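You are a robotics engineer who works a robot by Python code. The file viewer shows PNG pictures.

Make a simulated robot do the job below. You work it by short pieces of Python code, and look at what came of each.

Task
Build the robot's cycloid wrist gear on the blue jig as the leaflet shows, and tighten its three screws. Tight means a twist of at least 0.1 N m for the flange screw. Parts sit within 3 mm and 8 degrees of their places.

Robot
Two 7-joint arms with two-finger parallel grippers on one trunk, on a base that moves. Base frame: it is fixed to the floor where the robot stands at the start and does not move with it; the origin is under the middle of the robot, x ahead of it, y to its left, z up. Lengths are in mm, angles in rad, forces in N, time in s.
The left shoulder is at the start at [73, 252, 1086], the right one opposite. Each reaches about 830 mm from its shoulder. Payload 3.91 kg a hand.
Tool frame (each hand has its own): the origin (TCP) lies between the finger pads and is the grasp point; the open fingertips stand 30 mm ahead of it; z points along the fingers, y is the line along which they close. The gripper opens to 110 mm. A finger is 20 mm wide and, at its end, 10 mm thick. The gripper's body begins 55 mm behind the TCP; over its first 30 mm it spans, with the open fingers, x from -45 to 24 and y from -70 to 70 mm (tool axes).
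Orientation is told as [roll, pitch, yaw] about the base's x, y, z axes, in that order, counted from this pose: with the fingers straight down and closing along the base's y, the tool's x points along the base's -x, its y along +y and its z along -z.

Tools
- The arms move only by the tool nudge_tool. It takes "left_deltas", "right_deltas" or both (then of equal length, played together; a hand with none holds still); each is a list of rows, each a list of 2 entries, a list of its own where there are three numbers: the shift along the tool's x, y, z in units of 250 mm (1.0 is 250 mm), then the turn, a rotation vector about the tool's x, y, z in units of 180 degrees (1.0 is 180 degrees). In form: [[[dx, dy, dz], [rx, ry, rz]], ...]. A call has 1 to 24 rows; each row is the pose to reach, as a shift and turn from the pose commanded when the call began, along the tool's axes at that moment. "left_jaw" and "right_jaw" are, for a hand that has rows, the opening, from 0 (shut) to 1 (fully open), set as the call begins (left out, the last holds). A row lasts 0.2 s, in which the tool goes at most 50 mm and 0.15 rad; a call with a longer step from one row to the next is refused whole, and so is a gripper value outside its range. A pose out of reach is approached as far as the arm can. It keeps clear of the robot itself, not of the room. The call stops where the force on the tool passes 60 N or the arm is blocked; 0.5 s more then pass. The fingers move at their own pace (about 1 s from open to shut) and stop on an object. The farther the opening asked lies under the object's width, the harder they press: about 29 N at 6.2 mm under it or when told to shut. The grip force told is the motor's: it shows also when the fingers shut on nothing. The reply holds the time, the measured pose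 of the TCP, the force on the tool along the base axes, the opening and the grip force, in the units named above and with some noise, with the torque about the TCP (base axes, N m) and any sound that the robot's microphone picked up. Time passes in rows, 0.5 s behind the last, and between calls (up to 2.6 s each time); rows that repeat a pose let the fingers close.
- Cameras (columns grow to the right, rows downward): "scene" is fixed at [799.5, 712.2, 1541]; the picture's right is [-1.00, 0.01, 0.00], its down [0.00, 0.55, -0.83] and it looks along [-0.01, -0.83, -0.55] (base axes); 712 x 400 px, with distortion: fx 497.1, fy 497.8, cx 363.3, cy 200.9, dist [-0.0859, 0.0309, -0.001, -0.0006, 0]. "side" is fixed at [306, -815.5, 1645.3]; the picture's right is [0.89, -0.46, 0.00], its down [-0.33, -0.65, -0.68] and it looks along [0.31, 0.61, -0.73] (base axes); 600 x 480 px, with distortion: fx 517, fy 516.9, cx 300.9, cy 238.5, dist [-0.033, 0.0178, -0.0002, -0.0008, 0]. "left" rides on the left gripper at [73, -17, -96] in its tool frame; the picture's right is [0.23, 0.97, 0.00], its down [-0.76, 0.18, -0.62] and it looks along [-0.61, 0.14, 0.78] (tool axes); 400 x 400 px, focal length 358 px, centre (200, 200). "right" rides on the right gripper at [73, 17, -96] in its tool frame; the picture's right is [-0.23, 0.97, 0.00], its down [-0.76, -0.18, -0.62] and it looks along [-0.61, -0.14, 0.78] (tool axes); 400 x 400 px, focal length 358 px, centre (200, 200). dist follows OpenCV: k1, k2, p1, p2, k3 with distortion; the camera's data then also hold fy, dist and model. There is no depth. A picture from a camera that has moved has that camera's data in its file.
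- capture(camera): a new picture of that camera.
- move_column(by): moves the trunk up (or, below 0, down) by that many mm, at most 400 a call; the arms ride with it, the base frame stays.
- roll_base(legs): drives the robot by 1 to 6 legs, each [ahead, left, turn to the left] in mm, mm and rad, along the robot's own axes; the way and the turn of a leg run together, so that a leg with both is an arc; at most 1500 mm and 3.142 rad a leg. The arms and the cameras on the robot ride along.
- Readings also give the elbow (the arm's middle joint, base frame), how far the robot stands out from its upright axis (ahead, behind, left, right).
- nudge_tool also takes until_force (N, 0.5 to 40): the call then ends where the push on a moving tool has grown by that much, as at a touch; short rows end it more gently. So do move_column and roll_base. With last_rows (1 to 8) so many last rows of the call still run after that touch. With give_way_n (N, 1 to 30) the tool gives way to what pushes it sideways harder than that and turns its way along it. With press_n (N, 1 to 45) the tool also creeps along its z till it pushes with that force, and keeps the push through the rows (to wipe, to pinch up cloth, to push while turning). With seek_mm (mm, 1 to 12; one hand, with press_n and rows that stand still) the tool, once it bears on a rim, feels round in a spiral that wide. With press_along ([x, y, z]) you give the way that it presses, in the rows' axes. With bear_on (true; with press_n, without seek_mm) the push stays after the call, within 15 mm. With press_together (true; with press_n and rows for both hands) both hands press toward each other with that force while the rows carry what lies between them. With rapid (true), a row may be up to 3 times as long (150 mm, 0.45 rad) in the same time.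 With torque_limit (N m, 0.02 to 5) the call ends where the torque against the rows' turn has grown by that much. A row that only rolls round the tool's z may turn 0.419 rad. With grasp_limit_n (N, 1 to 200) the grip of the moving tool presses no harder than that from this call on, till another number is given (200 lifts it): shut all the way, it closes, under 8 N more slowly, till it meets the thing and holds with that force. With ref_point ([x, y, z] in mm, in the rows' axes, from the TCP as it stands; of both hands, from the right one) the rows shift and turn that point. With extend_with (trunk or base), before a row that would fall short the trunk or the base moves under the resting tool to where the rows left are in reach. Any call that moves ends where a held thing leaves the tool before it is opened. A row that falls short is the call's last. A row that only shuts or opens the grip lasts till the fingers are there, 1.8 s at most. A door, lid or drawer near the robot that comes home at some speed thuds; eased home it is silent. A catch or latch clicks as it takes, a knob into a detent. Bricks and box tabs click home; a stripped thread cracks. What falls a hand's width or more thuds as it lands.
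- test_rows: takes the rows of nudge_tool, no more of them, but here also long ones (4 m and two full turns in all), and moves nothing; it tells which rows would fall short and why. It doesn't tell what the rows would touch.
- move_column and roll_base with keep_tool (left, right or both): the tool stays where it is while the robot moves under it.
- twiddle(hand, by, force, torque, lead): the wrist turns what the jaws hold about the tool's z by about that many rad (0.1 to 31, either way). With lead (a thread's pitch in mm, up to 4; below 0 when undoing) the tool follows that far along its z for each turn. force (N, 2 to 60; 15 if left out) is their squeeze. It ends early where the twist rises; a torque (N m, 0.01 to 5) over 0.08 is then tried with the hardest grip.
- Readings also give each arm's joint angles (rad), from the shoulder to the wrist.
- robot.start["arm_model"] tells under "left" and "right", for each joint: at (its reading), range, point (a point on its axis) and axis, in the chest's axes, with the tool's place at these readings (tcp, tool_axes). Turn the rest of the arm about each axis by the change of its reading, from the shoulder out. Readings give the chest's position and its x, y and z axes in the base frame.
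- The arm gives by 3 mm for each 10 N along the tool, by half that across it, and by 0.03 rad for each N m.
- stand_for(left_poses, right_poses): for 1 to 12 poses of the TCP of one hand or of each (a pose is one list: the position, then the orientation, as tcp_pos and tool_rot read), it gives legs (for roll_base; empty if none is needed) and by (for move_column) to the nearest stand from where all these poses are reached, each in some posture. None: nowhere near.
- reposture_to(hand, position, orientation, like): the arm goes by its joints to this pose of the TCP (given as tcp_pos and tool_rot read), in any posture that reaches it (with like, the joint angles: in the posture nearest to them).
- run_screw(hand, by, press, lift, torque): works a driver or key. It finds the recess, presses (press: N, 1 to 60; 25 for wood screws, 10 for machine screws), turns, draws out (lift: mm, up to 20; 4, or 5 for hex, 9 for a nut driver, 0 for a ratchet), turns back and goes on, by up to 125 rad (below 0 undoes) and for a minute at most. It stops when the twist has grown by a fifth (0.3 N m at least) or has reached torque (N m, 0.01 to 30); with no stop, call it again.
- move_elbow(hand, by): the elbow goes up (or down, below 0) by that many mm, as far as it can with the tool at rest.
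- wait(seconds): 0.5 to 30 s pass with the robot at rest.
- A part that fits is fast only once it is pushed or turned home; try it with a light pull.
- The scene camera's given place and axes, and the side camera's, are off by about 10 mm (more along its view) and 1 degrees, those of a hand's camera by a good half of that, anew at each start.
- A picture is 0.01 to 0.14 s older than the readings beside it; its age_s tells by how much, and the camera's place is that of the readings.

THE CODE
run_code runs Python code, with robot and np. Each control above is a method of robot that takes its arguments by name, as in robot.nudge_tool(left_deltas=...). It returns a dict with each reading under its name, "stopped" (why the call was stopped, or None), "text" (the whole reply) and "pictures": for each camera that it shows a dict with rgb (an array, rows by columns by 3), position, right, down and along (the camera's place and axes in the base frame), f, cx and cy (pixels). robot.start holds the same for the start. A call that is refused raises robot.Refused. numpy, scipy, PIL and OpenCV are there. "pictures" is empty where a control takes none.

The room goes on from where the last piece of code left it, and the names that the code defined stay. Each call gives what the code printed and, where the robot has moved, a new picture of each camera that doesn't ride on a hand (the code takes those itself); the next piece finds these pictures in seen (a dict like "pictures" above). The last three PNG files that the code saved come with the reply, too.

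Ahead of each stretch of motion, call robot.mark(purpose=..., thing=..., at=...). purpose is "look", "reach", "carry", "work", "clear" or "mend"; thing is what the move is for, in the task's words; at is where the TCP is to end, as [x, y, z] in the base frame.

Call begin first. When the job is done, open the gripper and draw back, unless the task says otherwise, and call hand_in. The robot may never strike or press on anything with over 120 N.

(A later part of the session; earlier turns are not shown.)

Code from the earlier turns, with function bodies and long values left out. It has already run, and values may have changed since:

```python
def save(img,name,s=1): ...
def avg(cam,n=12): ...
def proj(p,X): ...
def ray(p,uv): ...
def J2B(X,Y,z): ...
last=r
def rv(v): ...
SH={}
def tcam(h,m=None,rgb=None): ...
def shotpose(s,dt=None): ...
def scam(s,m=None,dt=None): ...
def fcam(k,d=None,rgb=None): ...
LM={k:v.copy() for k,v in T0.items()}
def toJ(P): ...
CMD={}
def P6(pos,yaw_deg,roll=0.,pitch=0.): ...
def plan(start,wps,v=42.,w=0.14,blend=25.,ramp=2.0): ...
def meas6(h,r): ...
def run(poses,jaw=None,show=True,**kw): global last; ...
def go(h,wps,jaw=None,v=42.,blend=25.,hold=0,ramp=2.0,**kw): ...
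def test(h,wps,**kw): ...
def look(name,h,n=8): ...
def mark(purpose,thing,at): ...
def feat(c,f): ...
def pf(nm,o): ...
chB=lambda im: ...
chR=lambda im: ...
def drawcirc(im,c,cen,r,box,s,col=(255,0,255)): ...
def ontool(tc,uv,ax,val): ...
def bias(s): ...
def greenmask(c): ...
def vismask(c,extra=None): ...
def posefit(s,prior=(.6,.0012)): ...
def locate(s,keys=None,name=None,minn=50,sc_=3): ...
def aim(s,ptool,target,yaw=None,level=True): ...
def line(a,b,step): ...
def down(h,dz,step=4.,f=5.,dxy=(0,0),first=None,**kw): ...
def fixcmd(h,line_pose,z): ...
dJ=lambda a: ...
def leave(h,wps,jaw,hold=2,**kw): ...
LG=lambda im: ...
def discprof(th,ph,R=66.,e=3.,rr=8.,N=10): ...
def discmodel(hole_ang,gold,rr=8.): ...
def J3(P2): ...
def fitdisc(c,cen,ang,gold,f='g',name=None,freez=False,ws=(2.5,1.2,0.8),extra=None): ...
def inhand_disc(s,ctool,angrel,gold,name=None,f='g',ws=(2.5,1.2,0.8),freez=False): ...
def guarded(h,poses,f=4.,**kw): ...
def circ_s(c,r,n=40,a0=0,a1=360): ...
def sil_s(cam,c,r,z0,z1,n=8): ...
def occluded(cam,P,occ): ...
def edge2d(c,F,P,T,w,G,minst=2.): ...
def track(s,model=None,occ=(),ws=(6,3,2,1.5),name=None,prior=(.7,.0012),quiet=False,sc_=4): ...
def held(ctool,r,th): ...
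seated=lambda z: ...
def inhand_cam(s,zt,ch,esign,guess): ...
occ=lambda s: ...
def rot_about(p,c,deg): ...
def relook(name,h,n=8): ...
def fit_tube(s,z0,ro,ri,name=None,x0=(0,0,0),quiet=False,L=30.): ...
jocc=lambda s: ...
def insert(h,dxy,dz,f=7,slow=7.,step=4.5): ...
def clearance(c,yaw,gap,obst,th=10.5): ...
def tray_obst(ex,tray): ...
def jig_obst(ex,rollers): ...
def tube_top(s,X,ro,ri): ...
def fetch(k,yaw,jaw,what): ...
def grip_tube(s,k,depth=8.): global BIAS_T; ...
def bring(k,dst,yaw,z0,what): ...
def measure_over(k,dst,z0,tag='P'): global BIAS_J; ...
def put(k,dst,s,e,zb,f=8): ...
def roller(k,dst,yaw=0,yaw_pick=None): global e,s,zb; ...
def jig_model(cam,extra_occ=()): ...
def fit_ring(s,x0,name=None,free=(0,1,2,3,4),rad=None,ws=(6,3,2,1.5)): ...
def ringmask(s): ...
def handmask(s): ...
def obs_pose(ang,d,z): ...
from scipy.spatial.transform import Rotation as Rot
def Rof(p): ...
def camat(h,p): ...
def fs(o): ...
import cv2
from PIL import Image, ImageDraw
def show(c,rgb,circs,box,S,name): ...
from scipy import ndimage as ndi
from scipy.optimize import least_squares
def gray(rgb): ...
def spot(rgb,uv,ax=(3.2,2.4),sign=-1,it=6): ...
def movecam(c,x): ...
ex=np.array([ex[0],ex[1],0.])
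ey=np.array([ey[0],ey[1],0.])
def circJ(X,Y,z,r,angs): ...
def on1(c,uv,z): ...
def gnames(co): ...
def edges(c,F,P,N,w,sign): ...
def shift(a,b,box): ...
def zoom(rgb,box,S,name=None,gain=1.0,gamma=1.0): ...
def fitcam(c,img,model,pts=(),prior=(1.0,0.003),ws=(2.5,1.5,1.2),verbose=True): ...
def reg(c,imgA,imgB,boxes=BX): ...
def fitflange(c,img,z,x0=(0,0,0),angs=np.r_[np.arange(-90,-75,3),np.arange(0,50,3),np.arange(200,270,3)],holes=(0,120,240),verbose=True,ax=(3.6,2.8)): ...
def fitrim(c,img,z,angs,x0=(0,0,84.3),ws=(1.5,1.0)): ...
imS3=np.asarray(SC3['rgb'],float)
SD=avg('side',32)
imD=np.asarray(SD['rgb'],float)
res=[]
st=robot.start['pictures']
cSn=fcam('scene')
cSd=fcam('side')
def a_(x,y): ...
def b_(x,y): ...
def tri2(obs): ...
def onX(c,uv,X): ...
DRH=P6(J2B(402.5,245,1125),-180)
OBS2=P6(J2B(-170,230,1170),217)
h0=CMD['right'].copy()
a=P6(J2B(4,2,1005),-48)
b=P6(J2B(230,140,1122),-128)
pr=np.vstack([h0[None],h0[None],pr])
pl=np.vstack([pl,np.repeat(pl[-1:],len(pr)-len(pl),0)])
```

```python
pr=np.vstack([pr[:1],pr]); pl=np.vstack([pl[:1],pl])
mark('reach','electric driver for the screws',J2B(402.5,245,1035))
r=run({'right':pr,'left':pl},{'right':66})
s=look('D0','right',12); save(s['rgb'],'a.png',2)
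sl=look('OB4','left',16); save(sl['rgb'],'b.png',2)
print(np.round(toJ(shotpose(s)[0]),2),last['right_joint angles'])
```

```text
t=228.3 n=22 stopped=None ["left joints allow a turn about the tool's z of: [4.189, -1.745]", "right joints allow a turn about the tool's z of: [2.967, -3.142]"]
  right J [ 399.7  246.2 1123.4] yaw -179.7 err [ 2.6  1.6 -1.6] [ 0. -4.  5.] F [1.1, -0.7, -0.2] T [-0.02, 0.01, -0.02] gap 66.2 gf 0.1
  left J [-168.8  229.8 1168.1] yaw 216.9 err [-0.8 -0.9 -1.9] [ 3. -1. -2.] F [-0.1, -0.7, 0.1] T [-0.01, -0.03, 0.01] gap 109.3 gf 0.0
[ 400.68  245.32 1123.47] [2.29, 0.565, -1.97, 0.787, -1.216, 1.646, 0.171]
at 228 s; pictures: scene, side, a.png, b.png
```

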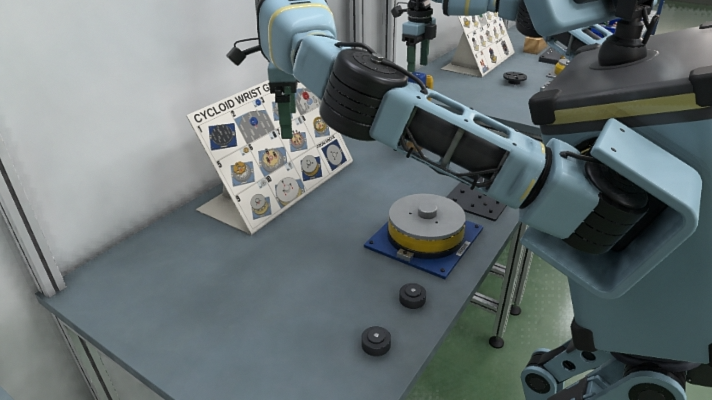

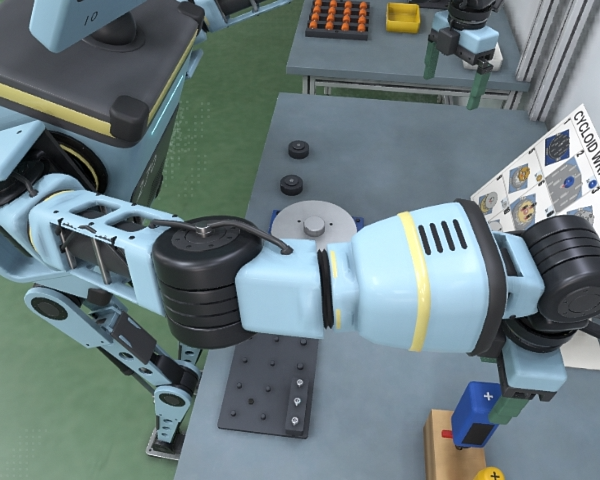

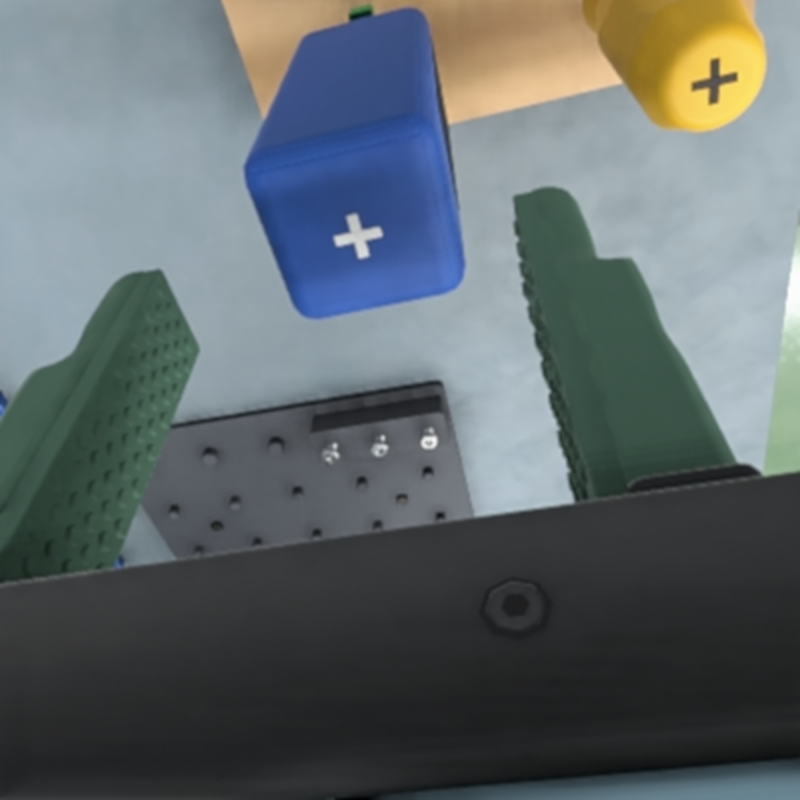

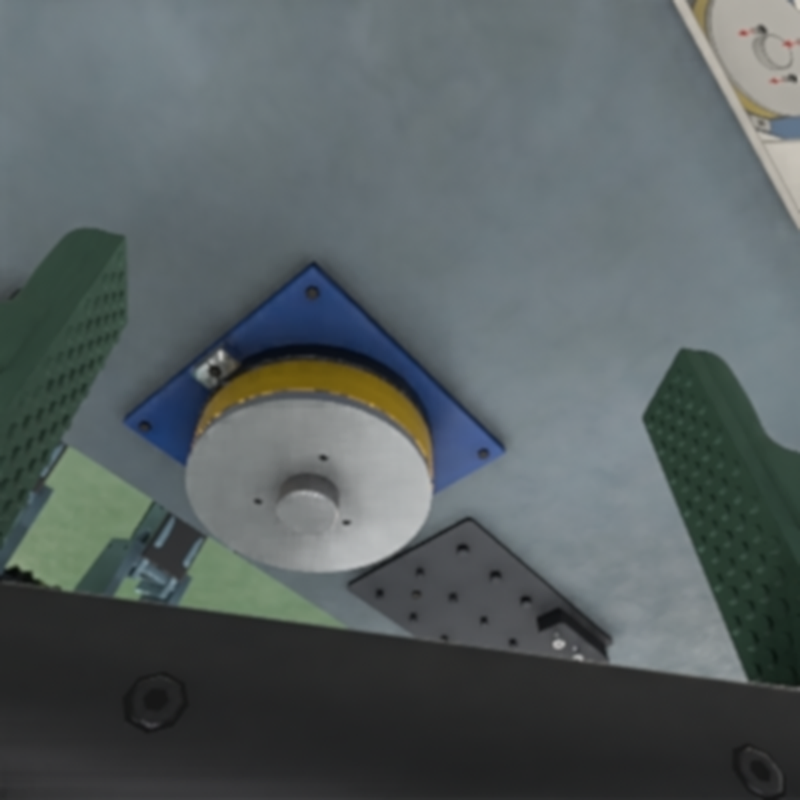

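```python
s=SH['D0']; cD=scam(s); imgD=np.asarray(s['rgb'],float)
# cross centre
R_=imgD[...,0]; m=np.zeros(R_.shape,bool); m[103:133,164:195]=True
w=np.clip(R_-110,0,None)*m; yy,xx=np.mgrid[:400,:400]
uvc=np.array([(w*xx).sum(),(w*yy).sum()])/w.sum(); print(uvc)
for z in(1072,1074,1076): print(np.round(toJ(on1(cD,uvc,z)),1))
X,e=tri2([(cD,uvc),(cSd,b_(584,218)),(cSn,a_(222,193))]); print(np.round(toJ(X),1),e)
print('tcp',np.round(toJ(shotpose(s)[0]),2))
def boxpts(X,Y,yaw,z0,z1,h=20,lean=(0,0)):
    a=np.radians(yaw); u=np.cos(a)*ex+np.sin(a)*ey; v=-np.sin(a)*ex+np.cos(a)*ey
    Cn=[(-h,-h),(h,-h),(h,h),(-h,h)]
    top=[np.array(J2B(X,Y,z1))+p*u+q*v for p,q in Cn]; bot=[np.array(J2B(X+lean[0],Y+lean[1],z0))+p*u+q*v for p,q in Cn]
    return top,bot
def drawlines(c,rgb,segs,box,S,name):
    im=zoom(rgb,box,S); d=ImageDraw.Draw(im)
    for A,B in segs:
        t=np.linspace(0,1,25)[:,None]
        for u,v in proj(c,A*(1-t)+B*t):
            x=(u-box[0]+.5)*S;y=(v-box[1]+.5)*S; d.ellipse([x-1,y-1,x+1,y+1],fill=(255,0,255))
    im.save(name)
tc=toJ(on1(cD,uvc,1075))
top,bot=boxpts(tc[0],tc[1],0,969,1075)
segs=[(top[i],top[(i+1)%4]) for i in range(4)]+[(top[i],bot[i]) for i in range(4)]+[(bot[i],bot[(i+1)%4]) for i in range(4)]
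drawlines(cD,imgD,segs,(100,0,260,180),5,'a.png')
for k in('s0','s1','s2'): print(k,np.round(proj(cD,LM[k])[0],1))
zoom(imgD,(150,195,230,240),12,'b.png')
```

```text
[178.53 118.14]
[ 401.8  243.  1072. ]
[ 402.1  243.9 1074. ]
[ 402.5  244.9 1076. ]
[ 402.3  244.7 1075.9] [[-0.4, 0.28], [0.06, 0.17], [0.01, -0.0]]
tcp [ 400.68  245.32 1123.47]
s0 [163.7 228.3]
s1 [188.  224.5]
s2 [212.7 220.5]
at 228 s; pictures: a.png, b.png
```

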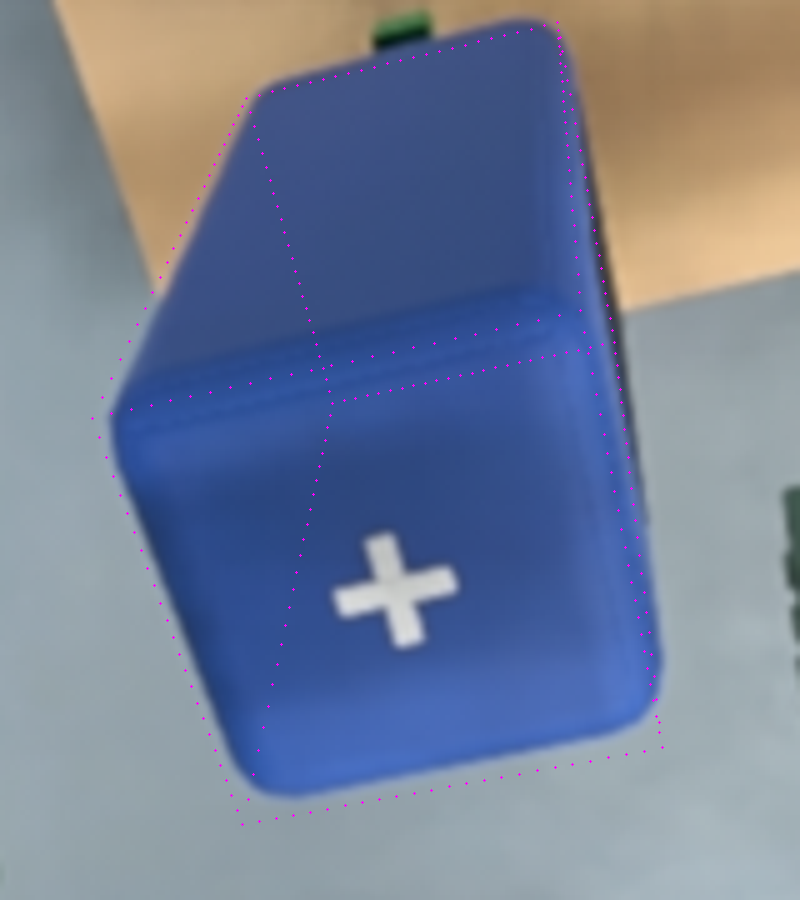

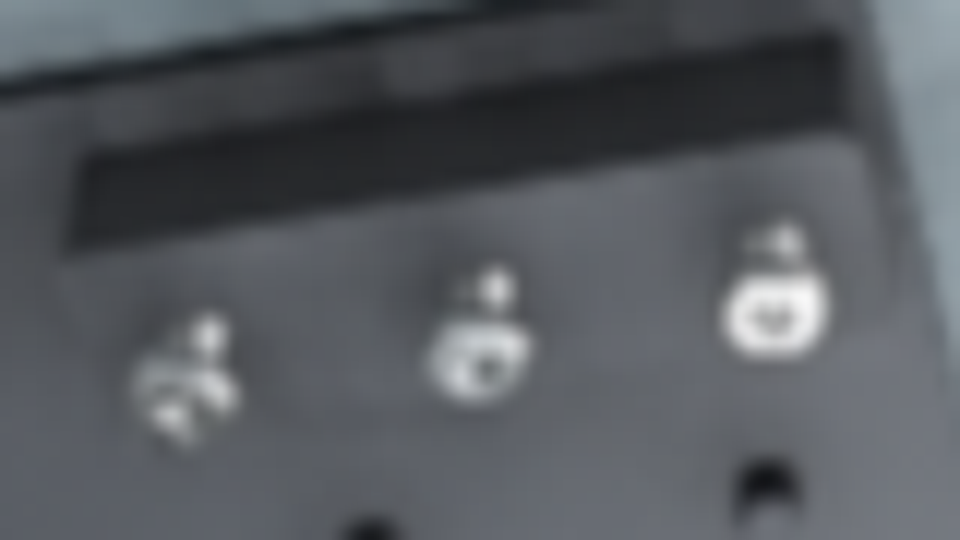

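```python
def tilt(p,rv_):
    q=p.copy(); e=(Rot.from_rotvec(rv_)*Rot.from_euler('xyz',p[3:])).as_euler('xyz')
    e[2]+=2*np.pi*np.round((p[5]-e[2])/(2*np.pi)); q[3:]=e; return q
GD=tilt(P6(J2B(403.3,245.0,1034.5),-178.6),np.radians(0.6)*ex)
r=go('right',[GD],v=26)
s=look('D1','right',12); save(s['rgb'],'a.png',2)
t,R=shotpose(s); print(np.round(toJ(t),2),'z axis in J',np.round([R[:,2]@ex,R[:,2]@ey],4))
cD=scam(s)
top,bot=boxpts(402.3,244.7,1.5,969,1076,lean=(0,1.2))
segs=[(top[i],top[(i+1)%4]) for i in range(4)]+[(top[i],bot[i]) for i in range(4)]+[(bot[i],bot[(i+1)%4]) for i in range(4)]+[(t+R[:,2]*90,t+R[:,2]*115)]
drawlines(cD,s['rgb'],segs,(90,0,260,170),5,'b.png')
```

```text
t=230.0 n=6 stopped=None ["right joints allow a turn about the tool's z of: [2.793, -3.142]"]
  right J [ 400.6  247.4 1030.9] yaw -178.3 err [ 3.5  0.9 -3.6] [ 4. -5.  6.] F [-0.6, 0.4, 0.1] T [0.03, 0.0, 0.0] gap 66.2 gf 0.1
[ 401.93  246.49 1031.1 ] z axis in J [0. 0.]
at 230 s; pictures: scene, side, a.png, b.png
```

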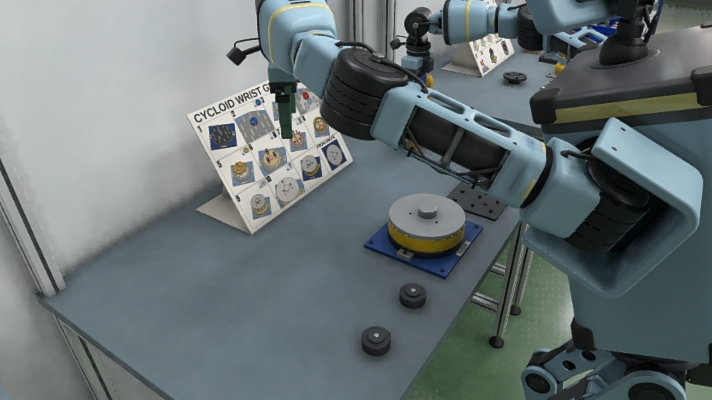

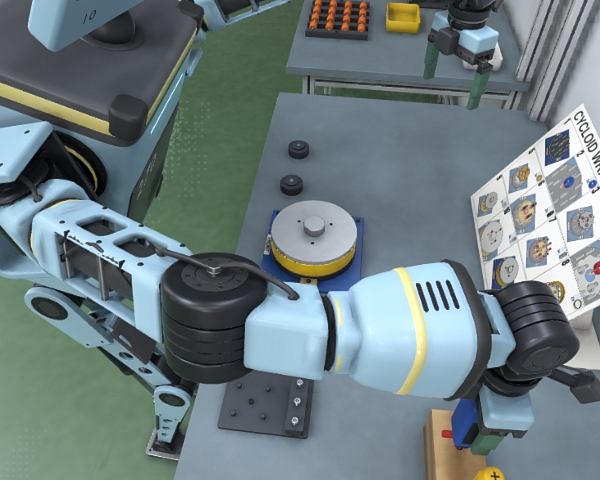

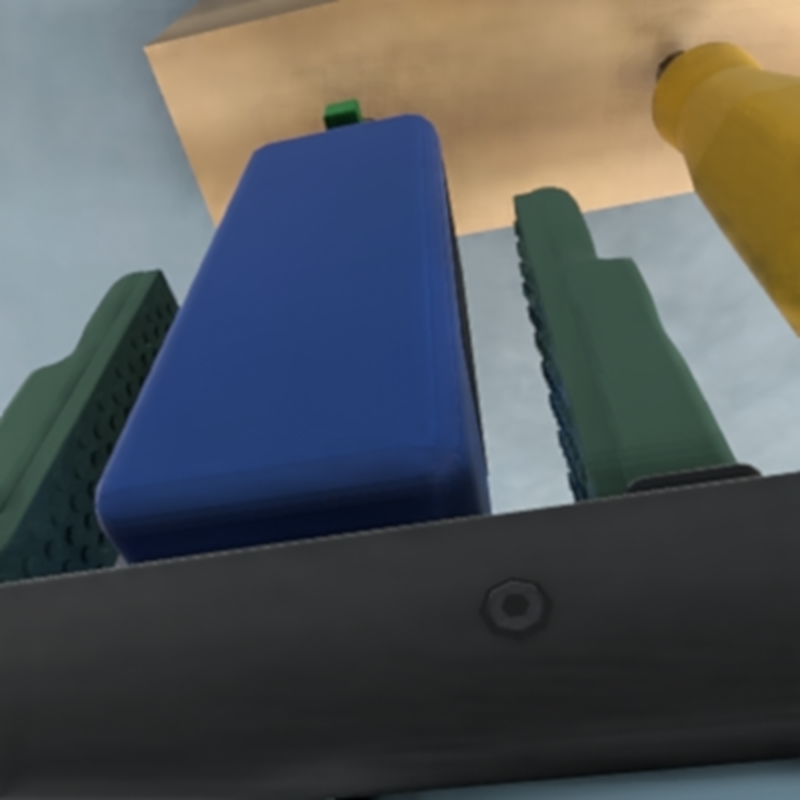

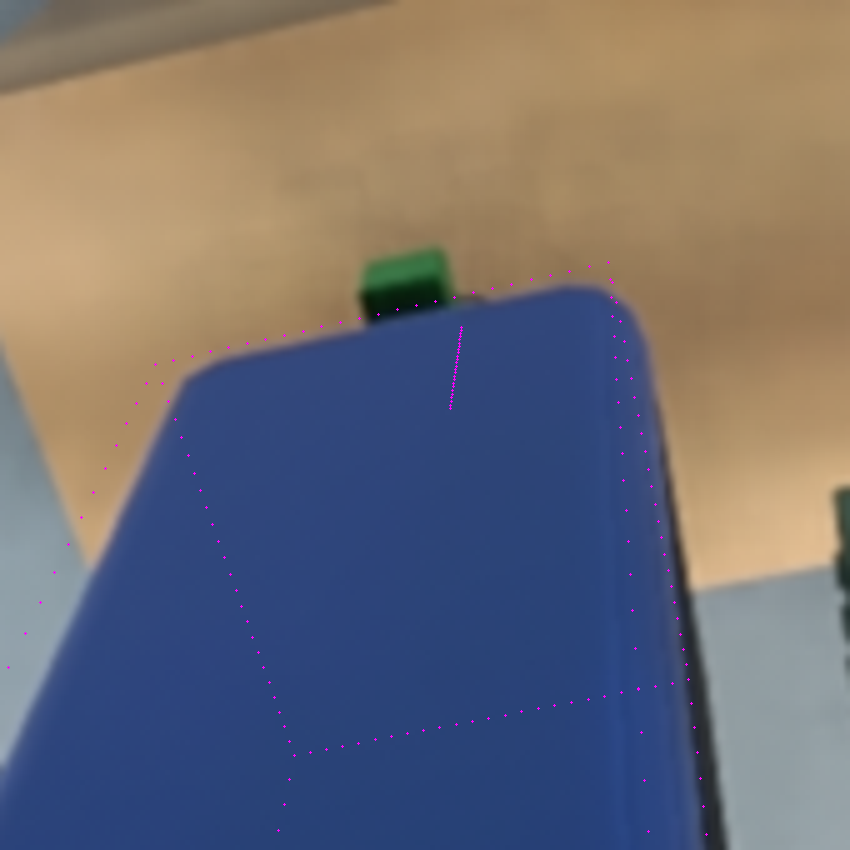

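```python
from scipy.spatial import ConvexHull
np.set_printoptions(precision=3,suppress=True)
def blue_edge(img,excl):
    B=img[...,2]/np.maximum(img.sum(2),1)
    m=(B>0.45).astype(np.uint8); n,lab,st,_=cv2.connectedComponentsWithStats(m); k=1+st[1:,4].argmax()
    cn=max(cv2.findContours((lab==k).astype(np.uint8),cv2.RETR_EXTERNAL,cv2.CHAIN_APPROX_NONE)[0],key=len)[:,0,:].astype(float)
    sm=ndi.gaussian_filter1d(cn,3,axis=0,mode='wrap'); t=np.roll(sm,-1,0)-np.roll(sm,1,0); t/=np.linalg.norm(t,axis=1)[:,None]; nn=np.c_[t[:,1],-t[:,0]]
    ss=np.arange(-3.5,3.51,.25); U=sm[:,None]+ss[None,:,None]*nn[:,None]
    g=gray(img); v=ndi.map_coordinates(g,[U[...,1],U[...,0]],order=3,mode='nearest'); G=abs(ndi.gaussian_filter1d(v,2,axis=1,order=1))*4
    i=G.argmax(1); E=U[np.arange(len(U)),i]; ok=(G.max(1)>5)&(i>1)&(i<len(ss)-2)
    for x0,y0,x1,y1 in excl: ok&=~((E[:,0]>x0)&(E[:,0]<x1)&(E[:,1]>y0)&(E[:,1]<y1))
    return E[ok][::2]
sph=Rot.random(1,random_state=0); _a,_b=np.meshgrid(np.radians(np.arange(0,360,12)),np.radians(np.arange(-84,85,12)))
SP=np.c_[(np.cos(_a)*np.cos(_b)).ravel(),(np.sin(_a)*np.cos(_b)).ravel(),np.sin(_b).ravel()]
def rbox(top,Rm,h,rho,L):
    # top: centre of the top face; Rm columns: x,y,z(down)
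    P=np.c_[np.sign(SP[:,0]+1e-9)*(h-rho),np.sign(SP[:,1]+1e-9)*(h-rho),np.where(SP[:,2]>0,L-rho,rho)]+rho*SP
    return top+P@Rm.T
def sdist(c,P,E):
    H=ConvexHull(proj(c,P)); return (E@H.equations[:,:2].T+H.equations[:,2]).max(1)
E0=blue_edge(np.asarray(SH['D0']['rgb'],float),[(170,0,190,14),(216,20,240,105)])
E1=blue_edge(np.asarray(SH['D1']['rgb'],float),[(158,45,190,68),(220,80,260,245),(60,255,260,300),(0,140,92,240)])
ct=tcam('right'); t0,Rr0=shotpose(SH['D0']); t1,Rr1=shotpose(SH['D1'])
def f(x):
    h,rho,L=x[:3]; top1=x[3:6]; Rm1=Rot.from_rotvec(x[6:9]).as_matrix()
    W=t1+x[9:12]+Rr1@top1; RW=Rr1@Rm1
    top0=Rr0.T@(W-t0); Rm0=Rot.from_rotvec(x[12:15]).as_matrix()@Rr0.T@RW
    return np.r_[sdist(ct,rbox(top1,Rm1,h,rho,L),E1),sdist(ct,rbox(top0,Rm0,h,rho,L),E0),3*(proj(ct,top0)[0]-uvc),x[9:12]/1.0*.5,x[12:15]/.002*.5,(L-107)/2*.5,(W[2]-1076)/1.*.5]
o=least_squares(f,[20,4,107,-1,1,-45,0,0,0,0,0,0,0,0,0],loss='soft_l1',f_scale=.3,x_scale=[1,1,1,1,1,1,.01,.01,.01,1,1,1,.01,.01,.01],diff_step=None)
x=o.x; print('h rho L',x[:3],'top in tool',x[3:6],'rot deg',np.degrees(x[6:9]),x[9:12],np.median(abs(o.fun)))
Rm=Rot.from_rotvec(x[6:9]).as_matrix()
for d in(45,107,157,200): print(d,x[3:6]+Rm[:,2]*d)
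print('tool x,y in J',Rr1[:,0]@ex,Rr1[:,0]@ey,Rr1[:,1]@ex,Rr1[:,1]@ey,'z',Rr1[:,2]@ex,Rr1[:,2]@ey)
DG=x[:3].copy()
```

```text
h rho L [ 20.89    6.242 106.249] top in tool [ -3.685  -0.939 -41.482] rot deg [-1.117  1.111  0.706] [ 0.845 -2.277  2.661] 0.1194229267584177
45 [-2.818 -0.057  3.501]
107 [-1.623  1.159 65.477]
157 [ -0.66    2.139 115.458]
200 [  0.169   2.982 158.442]
tool x,y in J -0.030984057762210897 0.9995092811321454 0.9995111009963212 0.03096415810790344 z 0.0041889318100459035 0.004734748501276657
at 230 s; pictures: none, as the robot has not moved
```

```python
p=CMD['right'].copy(); p[:3]+=-1.0*ey+0.3*ex
r=run({'right':np.array([p]*4)},{'right':0})
s=look('D2','right',12); save(s['rgb'],'a.png',2)
t,R=shotpose(s); print(np.round(toJ(t),2),'z axis in J',[R[:,2]@ex,R[:,2]@ey]); print(last['text'][-400:])
GRIP_CMD=CMD['right'].copy(); GRIP_T,GRIP_R=t.copy(),R.copy()
```

```text
t=230.8 n=4 stopped=None ['left_mean force: [0.21, 0.15, 0.04]', 'right_mean force: [0.65, 0.06, 0.22]', "right joints allow a turn about the tool's z of: [2.793, -3.142]"]
  right J [ 401.2  247.2 1033.3] yaw -178.3 err [ 4.   0.2 -1.2] [ 3. -3.  6.] F [0.3, 0.1, -1.0] T [0.01, 0.04, -0.02] gap 41.6 gf 28.5
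[ 402.43  246.15 1032.6 ] z axis in J [np.float64(0.0025418545617321483), np.float64(0.006234657302082157)]
.618, -2.009, 0.904, -1.236, 1.457, 0.195]
right_elbow: [360.5, -536.1, 1247.1]
right joints allow a turn about the tool's z of: [2.793, -3.142]
trunk travel left (down, up): [-451.0, 63.0]
robot x, y, heading: [316.5, -0.8, -0.579]
stands out: [736.0, 280.0, 407.0, 496.0]
chest position: [340.7, -14.2, 1198.0]
chest axes: [[0.7817, -0.5141, -0.353], [0.5495, 0.8355, 0.0], [0.295, -0.194, 0.9356]]
at 231 s; pictures: scene, side, a.png
```

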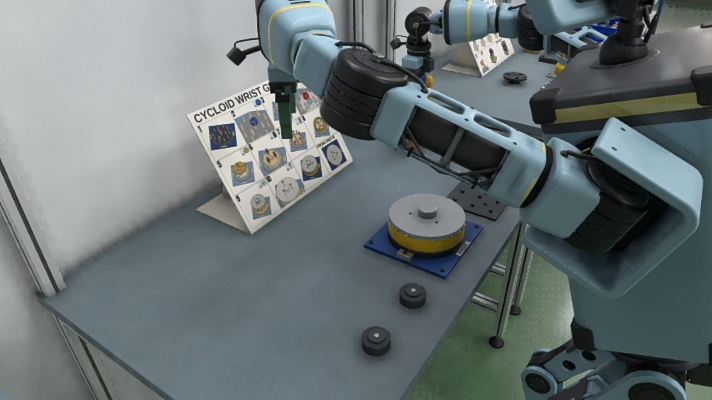

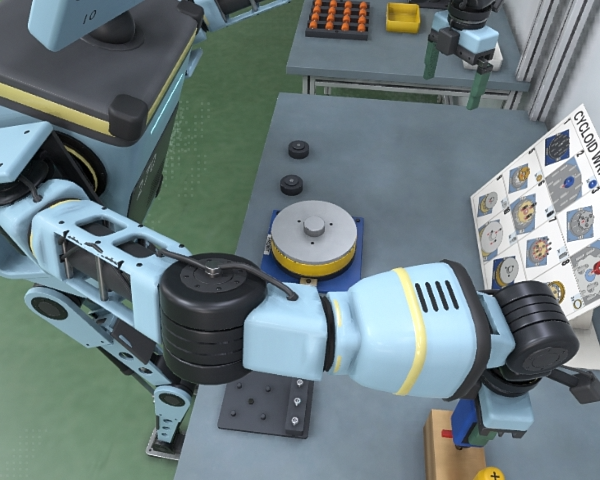

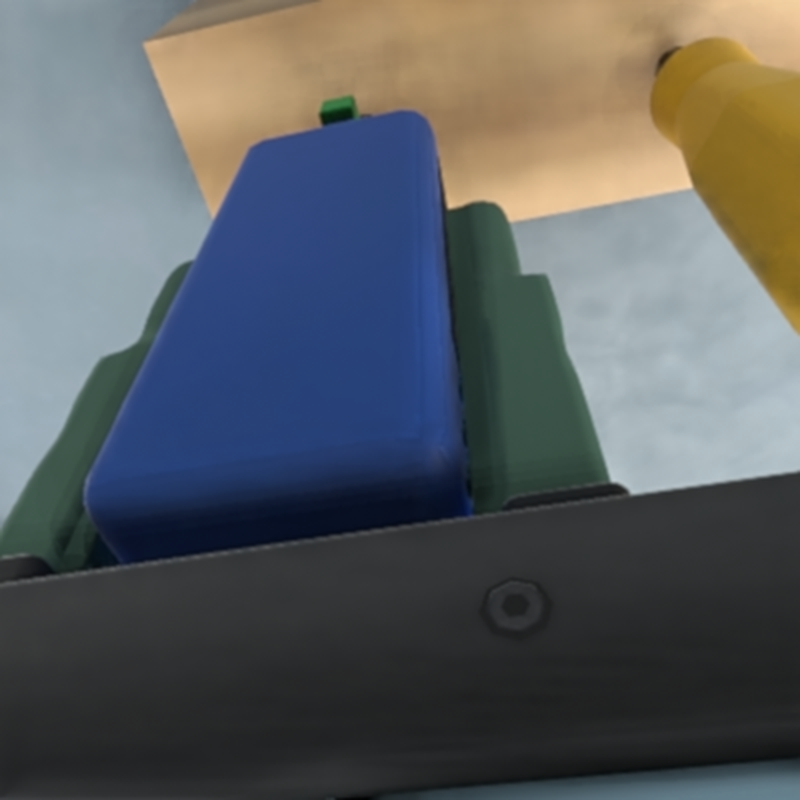

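```python
mark('carry','electric driver to the first screw',J2B(375.5,9,1060))
a=CMD['right'].copy(); a[2]+=100; a[:3]-=0.6*ey
YW=-180
b=P6(J2B(385,100,1128),YW); c=P6(J2B(376,9,1092),YW)
test('right',[a,b,c])
pp=plan(CMD['right'],[a,b,c],v=36,blend=14)
for p in pp: print(np.round(toJ(p[:3]),1))
```

```text
test: 10 every row is in reach
[ 403.6  243.9 1048.9]
[ 403.6  243.7 1077.6]
[ 403.6  243.5 1113.4]
[ 401.   223.3 1133.6]
[ 396.4  187.7 1132. ]
[ 391.8  152.2 1130.4]
[ 387.2  116.6 1128.8]
[ 383.2   82.1 1120.9]
[ 379.9   48.9 1107.8]
[ 377.3   22.3 1097.3]
[ 376.    9. 1092.]
at 231 s; pictures: scene, side
```

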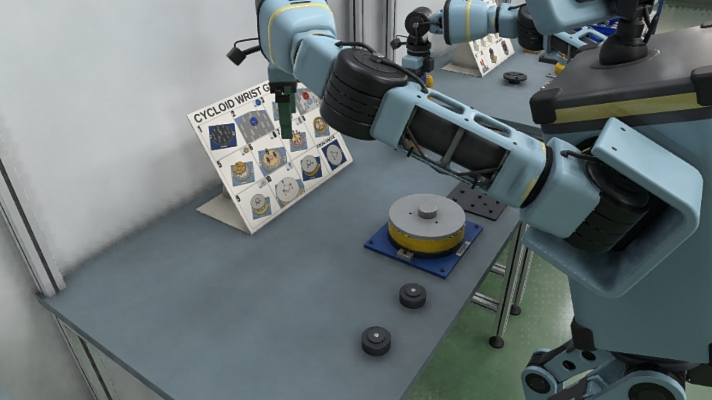

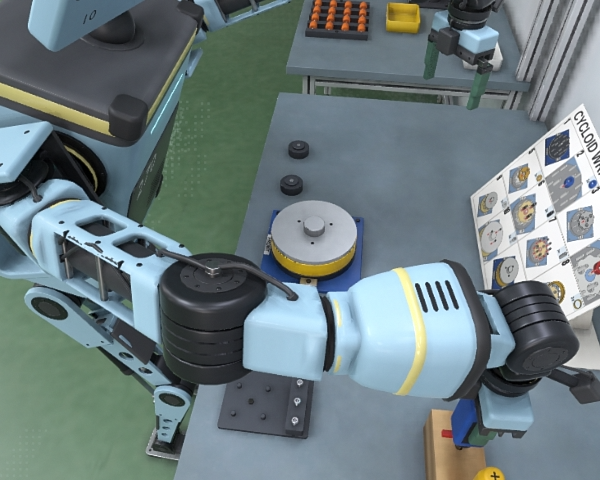

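```python
g=CMD['right'].copy(); lift=[]
for dz in(8,24,46,70,90):
    p=g.copy(); p[2]+=dz; p[:3]-=0.006*dz*ey; lift.append(p)
a=lift[-1].copy(); a[2]+=12; a[:3]-=10*ey
pp=np.vstack([lift,plan(a,[b,c],v=38,blend=25,ramp=1.5)]); pp=np.insert(pp,5,a,0)
r=run({'right':np.vstack([pp,pp[-1:]])})
s=look('D3','right',16); save(s['rgb'],'a.png',2)
t,R=shotpose(s); print(np.round(toJ(t),2),'z axis in J',[R[:,2]@ex,R[:,2]@ey])
SD=avg('side',24); zoom(SD['rgb'],(230,330,380,460),7,'b.png',gain=1.2)
zoom(s['rgb'],(150,10,230,80),11,'c.png',gain=1.2)
```

```text
t=234.1 n=15 stopped=None ["right joints allow a turn about the tool's z of: [2.269, -3.84]"]
  right J [ 374.5   10.5 1091.6] yaw -179.4 err [ 2.1  0.4 -0.4] [ 2. -7. 11.] F [1.3, -0.3, -2.7] T [-0.01, -0.03, -0.04] gap 41.8 gf 28.8
[ 375.26    9.42 1091.19] z axis in J [np.float64(0.0016009224559245547), np.float64(-0.006811430328479299)]
at 234 s; pictures: scene, side, a.png, b.png, c.png
```

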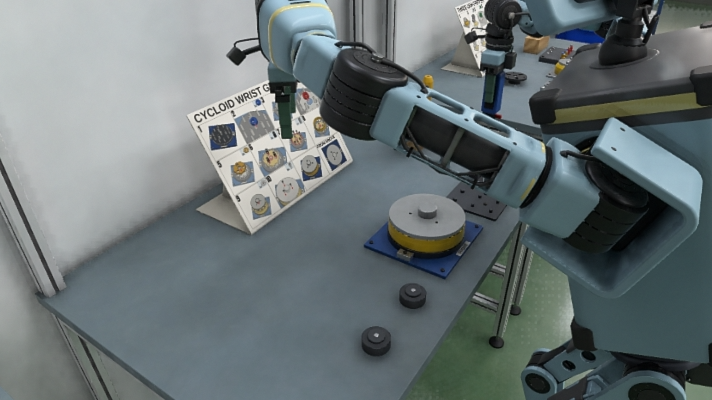

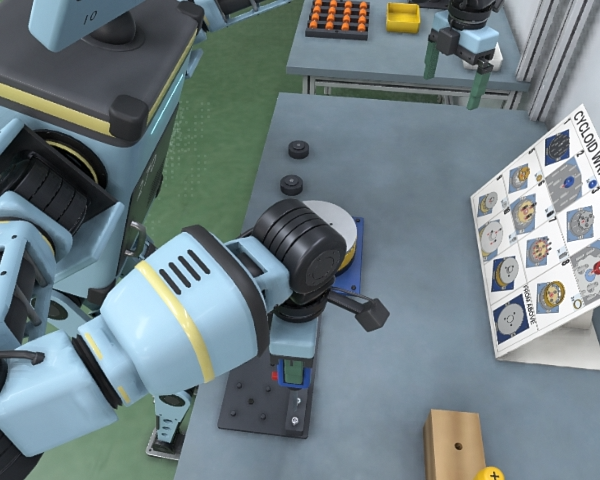

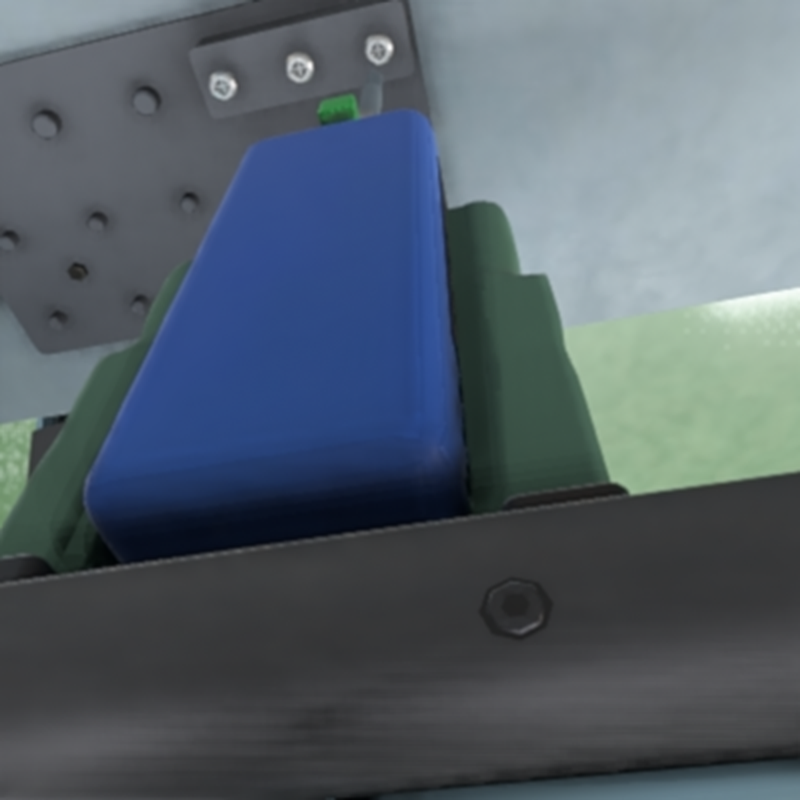

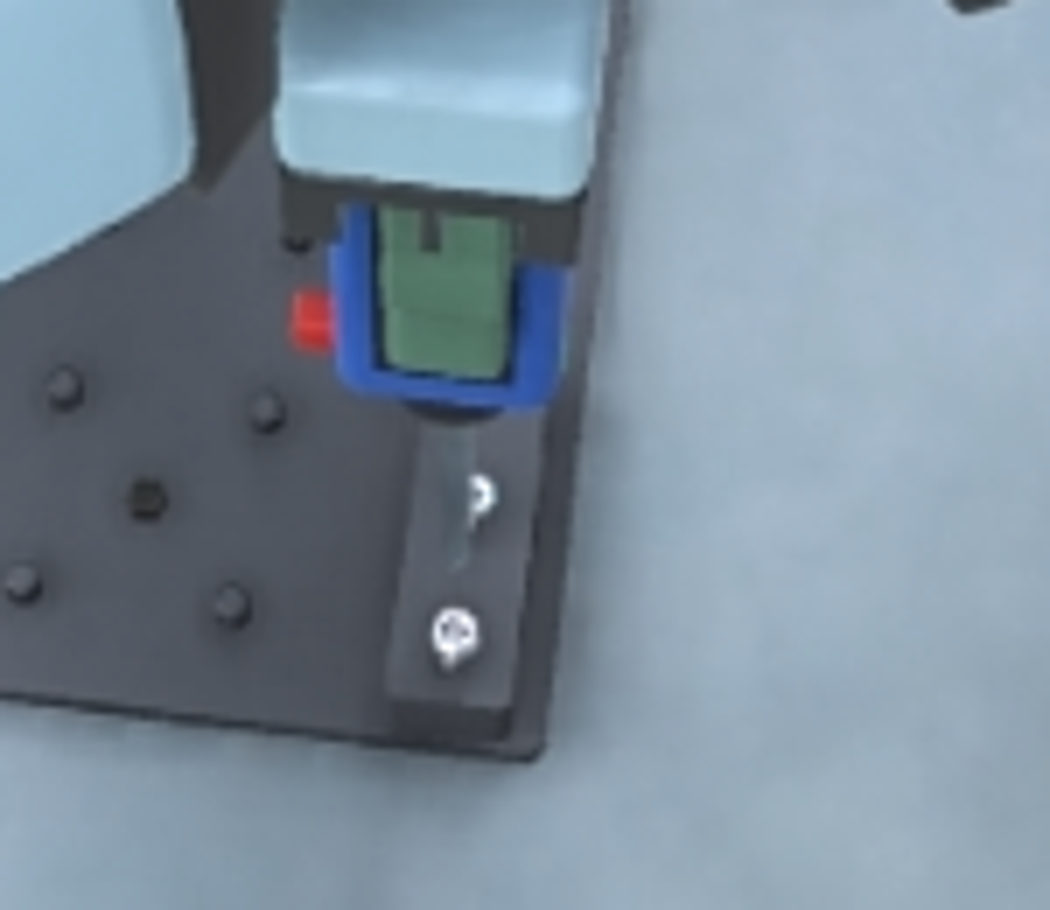

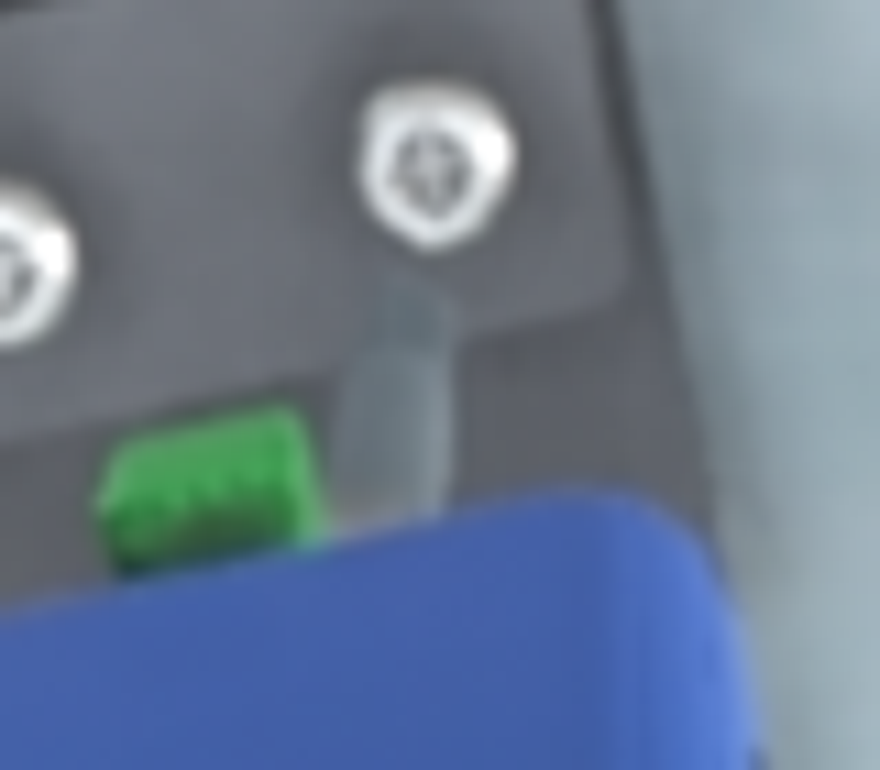

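```python
def chan(rgb,box,S,name,fn,lo=None,hi=None):
    x0,y0,x1,y1=box; a=fn(np.asarray(rgb,float))[y0:y1,x0:x1]
    lo=np.percentile(a,2) if lo is None else lo; hi=np.percentile(a,98) if hi is None else hi
    im=Image.fromarray((np.clip((a-lo)/(hi-lo),0,1)*255).astype(np.uint8)).resize(((x1-x0)*S,(y1-y0)*S),Image.BICUBIC).convert('RGB')
    d=ImageDraw.Draw(im)
    for u in range(x0+(-x0)%5,x1,5): d.line([((u-x0+.5)*S,0),((u-x0+.5)*S,8)],fill=(255,255,0)); d.text(((u-x0+.5)*S+2,8),str(u),fill=(255,255,0))
    for v in range(y0+(-y0)%5,y1,5): d.line([(0,(v-y0+.5)*S),(8,(v-y0+.5)*S)],fill=(255,255,0)); d.text((10,(v-y0+.5)*S-5),str(v),fill=(255,255,0))
    if name: im.save(name)
    return im
s=look('D3','right',40); SD=avg('side',48)
A=chan(s['rgb'],(172,14,204,62),18,None,lambda a:a[...,1]-a[...,0],-2,14)
B=chan(s['rgb'],(172,14,204,62),18,None,lambda a:a.mean(2),75,130)
im=Image.new('RGB',(A.width*2,A.height)); im.paste(A,(0,0)); im.paste(B,(A.width,0)); im.save('a.png')
A=chan(SD['rgb'],(282,382,310,428),18,None,lambda a:a[...,1]-a[...,0],-2,16)
B=chan(SD['rgb'],(282,382,310,428),18,None,lambda a:a.mean(2),60,130)
im=Image.new('RGB',(A.width*2,A.height)); im.paste(A,(0,0)); im.paste(B,(A.width,0)); im.save('b.png')
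```

```text
at 234 s; pictures: a.png, b.png
```

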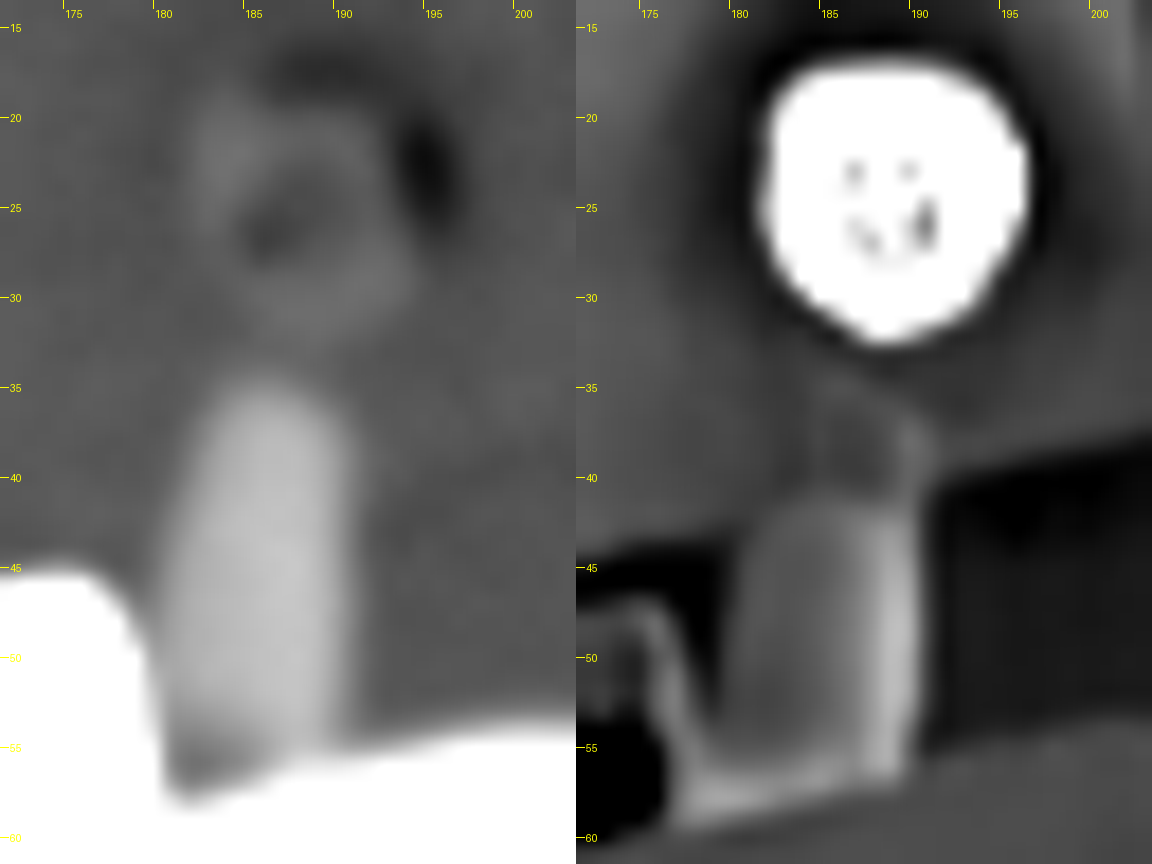

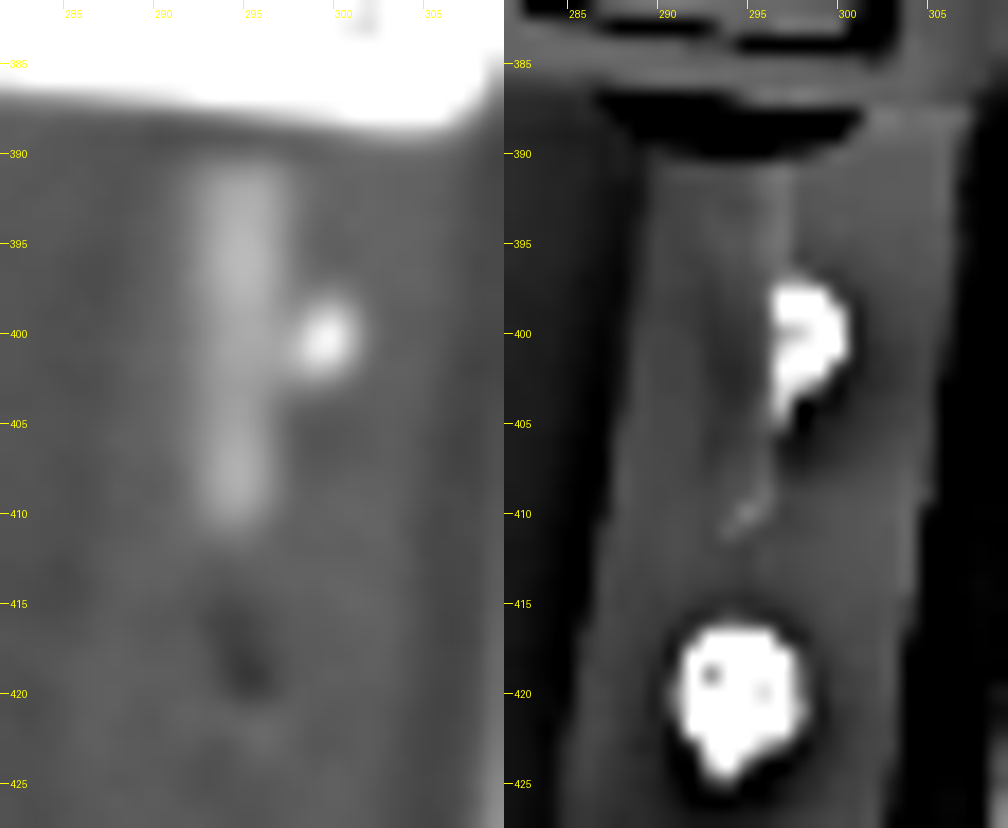

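```python
cD=scam(s); t,R=shotpose(s); imgD=np.asarray(s['rgb'],float); imSD=np.asarray(SD['rgb'],float)
def blob(img,uv,r,th):
    g=gray(img); yy,xx=np.mgrid[:g.shape[0],:g.shape[1]]
    m=((xx-uv[0])**2+(yy-uv[1])**2<r*r)&(g>th); m=ndi.binary_fill_holes(m)
    return np.array([xx[m].mean(),yy[m].mean()]),np.sqrt(m.sum()/np.pi)
H2=[blob(imgD,u,11,140) for u in([111,43],[149.5,33.5],[189,24.5])]; print(H2)
for (u,_),k in zip(H2,('s0','s1','s2')): print(k,toJ(on1(cD,u,883)),toJ(LM[k]))
print('side proj of LM s2',proj(cSd,LM['s2']))
Xs,e=tri2([(cD,np.array([188.9,24.8])),(cSd,np.array([294.4,419.6]))]); print('screw',toJ(Xs),e)
Xt,e=tri2([(cD,np.array([187.0,36.5])),(cSd,np.array([294.5,410.4]))]); print('tip',toJ(Xt),e,'in tool',R.T@(Xt-t))
for zt in(150,155,160,165,170,175):
    d=np.array(ray(ct,[187.0,36.5])).reshape(-1); o=np.array(ct['position']); P=o+d*(zt-o[2])/d[2]; W=t+R@P
    print(P,toJ(W),proj(cSd,W))
print('tcp',toJ(t))
zoom(imgD,(95,10,205,60),10,'a.png',gain=1.0,gamma=1.6)
```

```text
[(array([110.761,  42.694]), np.float64(6.530966601401967)), (array([149.471,  33.743]), np.float64(6.6755811781245455)), (array([189.147,  24.448]), np.float64(6.746726148605861))]
s0 [312.39    7.639 883.   ] [311.182   8.839 883.67 ]
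s1 [344.699   7.641 883.   ] [343.272   8.794 883.645]
s2 [376.809   7.727 883.   ] [375.363   9.005 883.649]
side proj of LM s2 [[294.26  419.803]]
screw [377.207   9.183 889.078] [[0.09, -0.45], [-0.17, -0.13]]
tip [376.815   9.228 920.416] [[0.12, -0.49], [-0.17, -0.14]] in tool [  0.955   1.292 170.771]
[  5.726   3.163 150.   ] [378.603  14.159 941.157] [[297.596 405.568]]
[  4.508   2.674 155.   ] [378.135  12.902 936.164] [[296.751 406.686]]
[  3.289   2.185 160.   ] [377.667  11.644 931.172] [[295.916 407.793]]
[  2.071   1.696 165.   ] [377.199  10.387 926.18 ] [[295.089 408.887]]
[  0.853   1.207 170.   ] [376.73    9.13  921.188] [[294.272 409.969]]
[ -0.366   0.719 175.   ] [376.262   7.872 916.195] [[293.463 411.04 ]]
tcp [ 375.26     9.422 1091.187]
at 234 s; pictures: a.png
```

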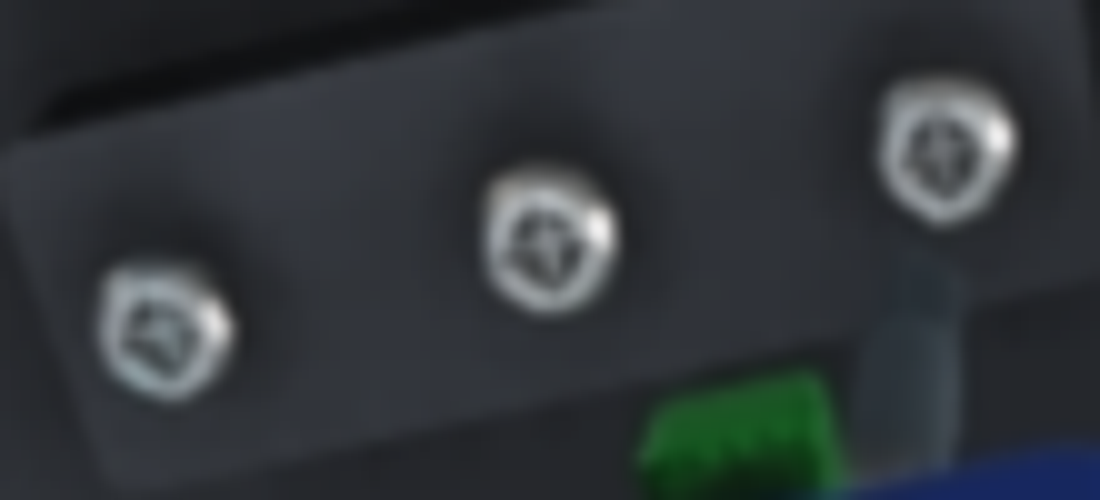

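```python
mark('reach','first flange screw',J2B(376.3,9,1066))
p=CMD['right'].copy(); p[:3]+=0.4*ex; p[2]-=24.5
r=go('right',[p],v=12,hold=0)
TIPUV=np.array([187.0,36.5]); TIPT=np.array([-0.6,0.6,176.0])
def aimcheck(name,target,zt,n=16,uv=None):
    s=look(name,'right',n); c=scam(s); t,R=shotpose(s)
    print('tcp',toJ(t),'tip',toJ(t+R@TIPT),'z axis',np.array([R[:,2]@ex,R[:,2]@ey]))
    return s,c,t,R
s,cD,t,R=aimcheck('D4',None,0)
SD=avg('side',32)
A=zoom(s['rgb'],(130,10,210,70),9,gain=1.1); B=zoom(SD['rgb'],(270,385,330,445),9,gain=1.3)
im=Image.new('RGB',(A.width+B.width,A.height)); im.paste(A,(0,0)); im.paste(B,(A.width,0)); im.save('a.png')
imgD=np.asarray(s['rgb'],float)
for k in('s0','s1'):
    u,rr=blob(imgD,proj(cD,LM[k])[0]+[2,1],12,140); print(k,u,rr,toJ(on1(cD,u,883)))
```

```text
t=235.4 n=4 stopped=None ["right joints allow a turn about the tool's z of: [2.094, -3.665]"]
  right J [ 373.8   10.8 1066.7] yaw -179.4 err [ 2.9  1.1 -0.8] [ 2. -7. 11.] F [-0.4, 0.7, -3.0] T [0.0, -0.01, 0.03] gap 41.8 gf 28.2
tcp [ 374.745   10.179 1066.964] tip [375.777   8.23  890.976] z axis [ 0.002 -0.008]
s0 [104.732  52.307] 6.978639737521917 [312.31    8.094 883.   ]
s1 [145.93  43.14] 7.069275219628611 [344.436   7.976 883.   ]
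at 235 s; pictures: scene, side, a.png
```

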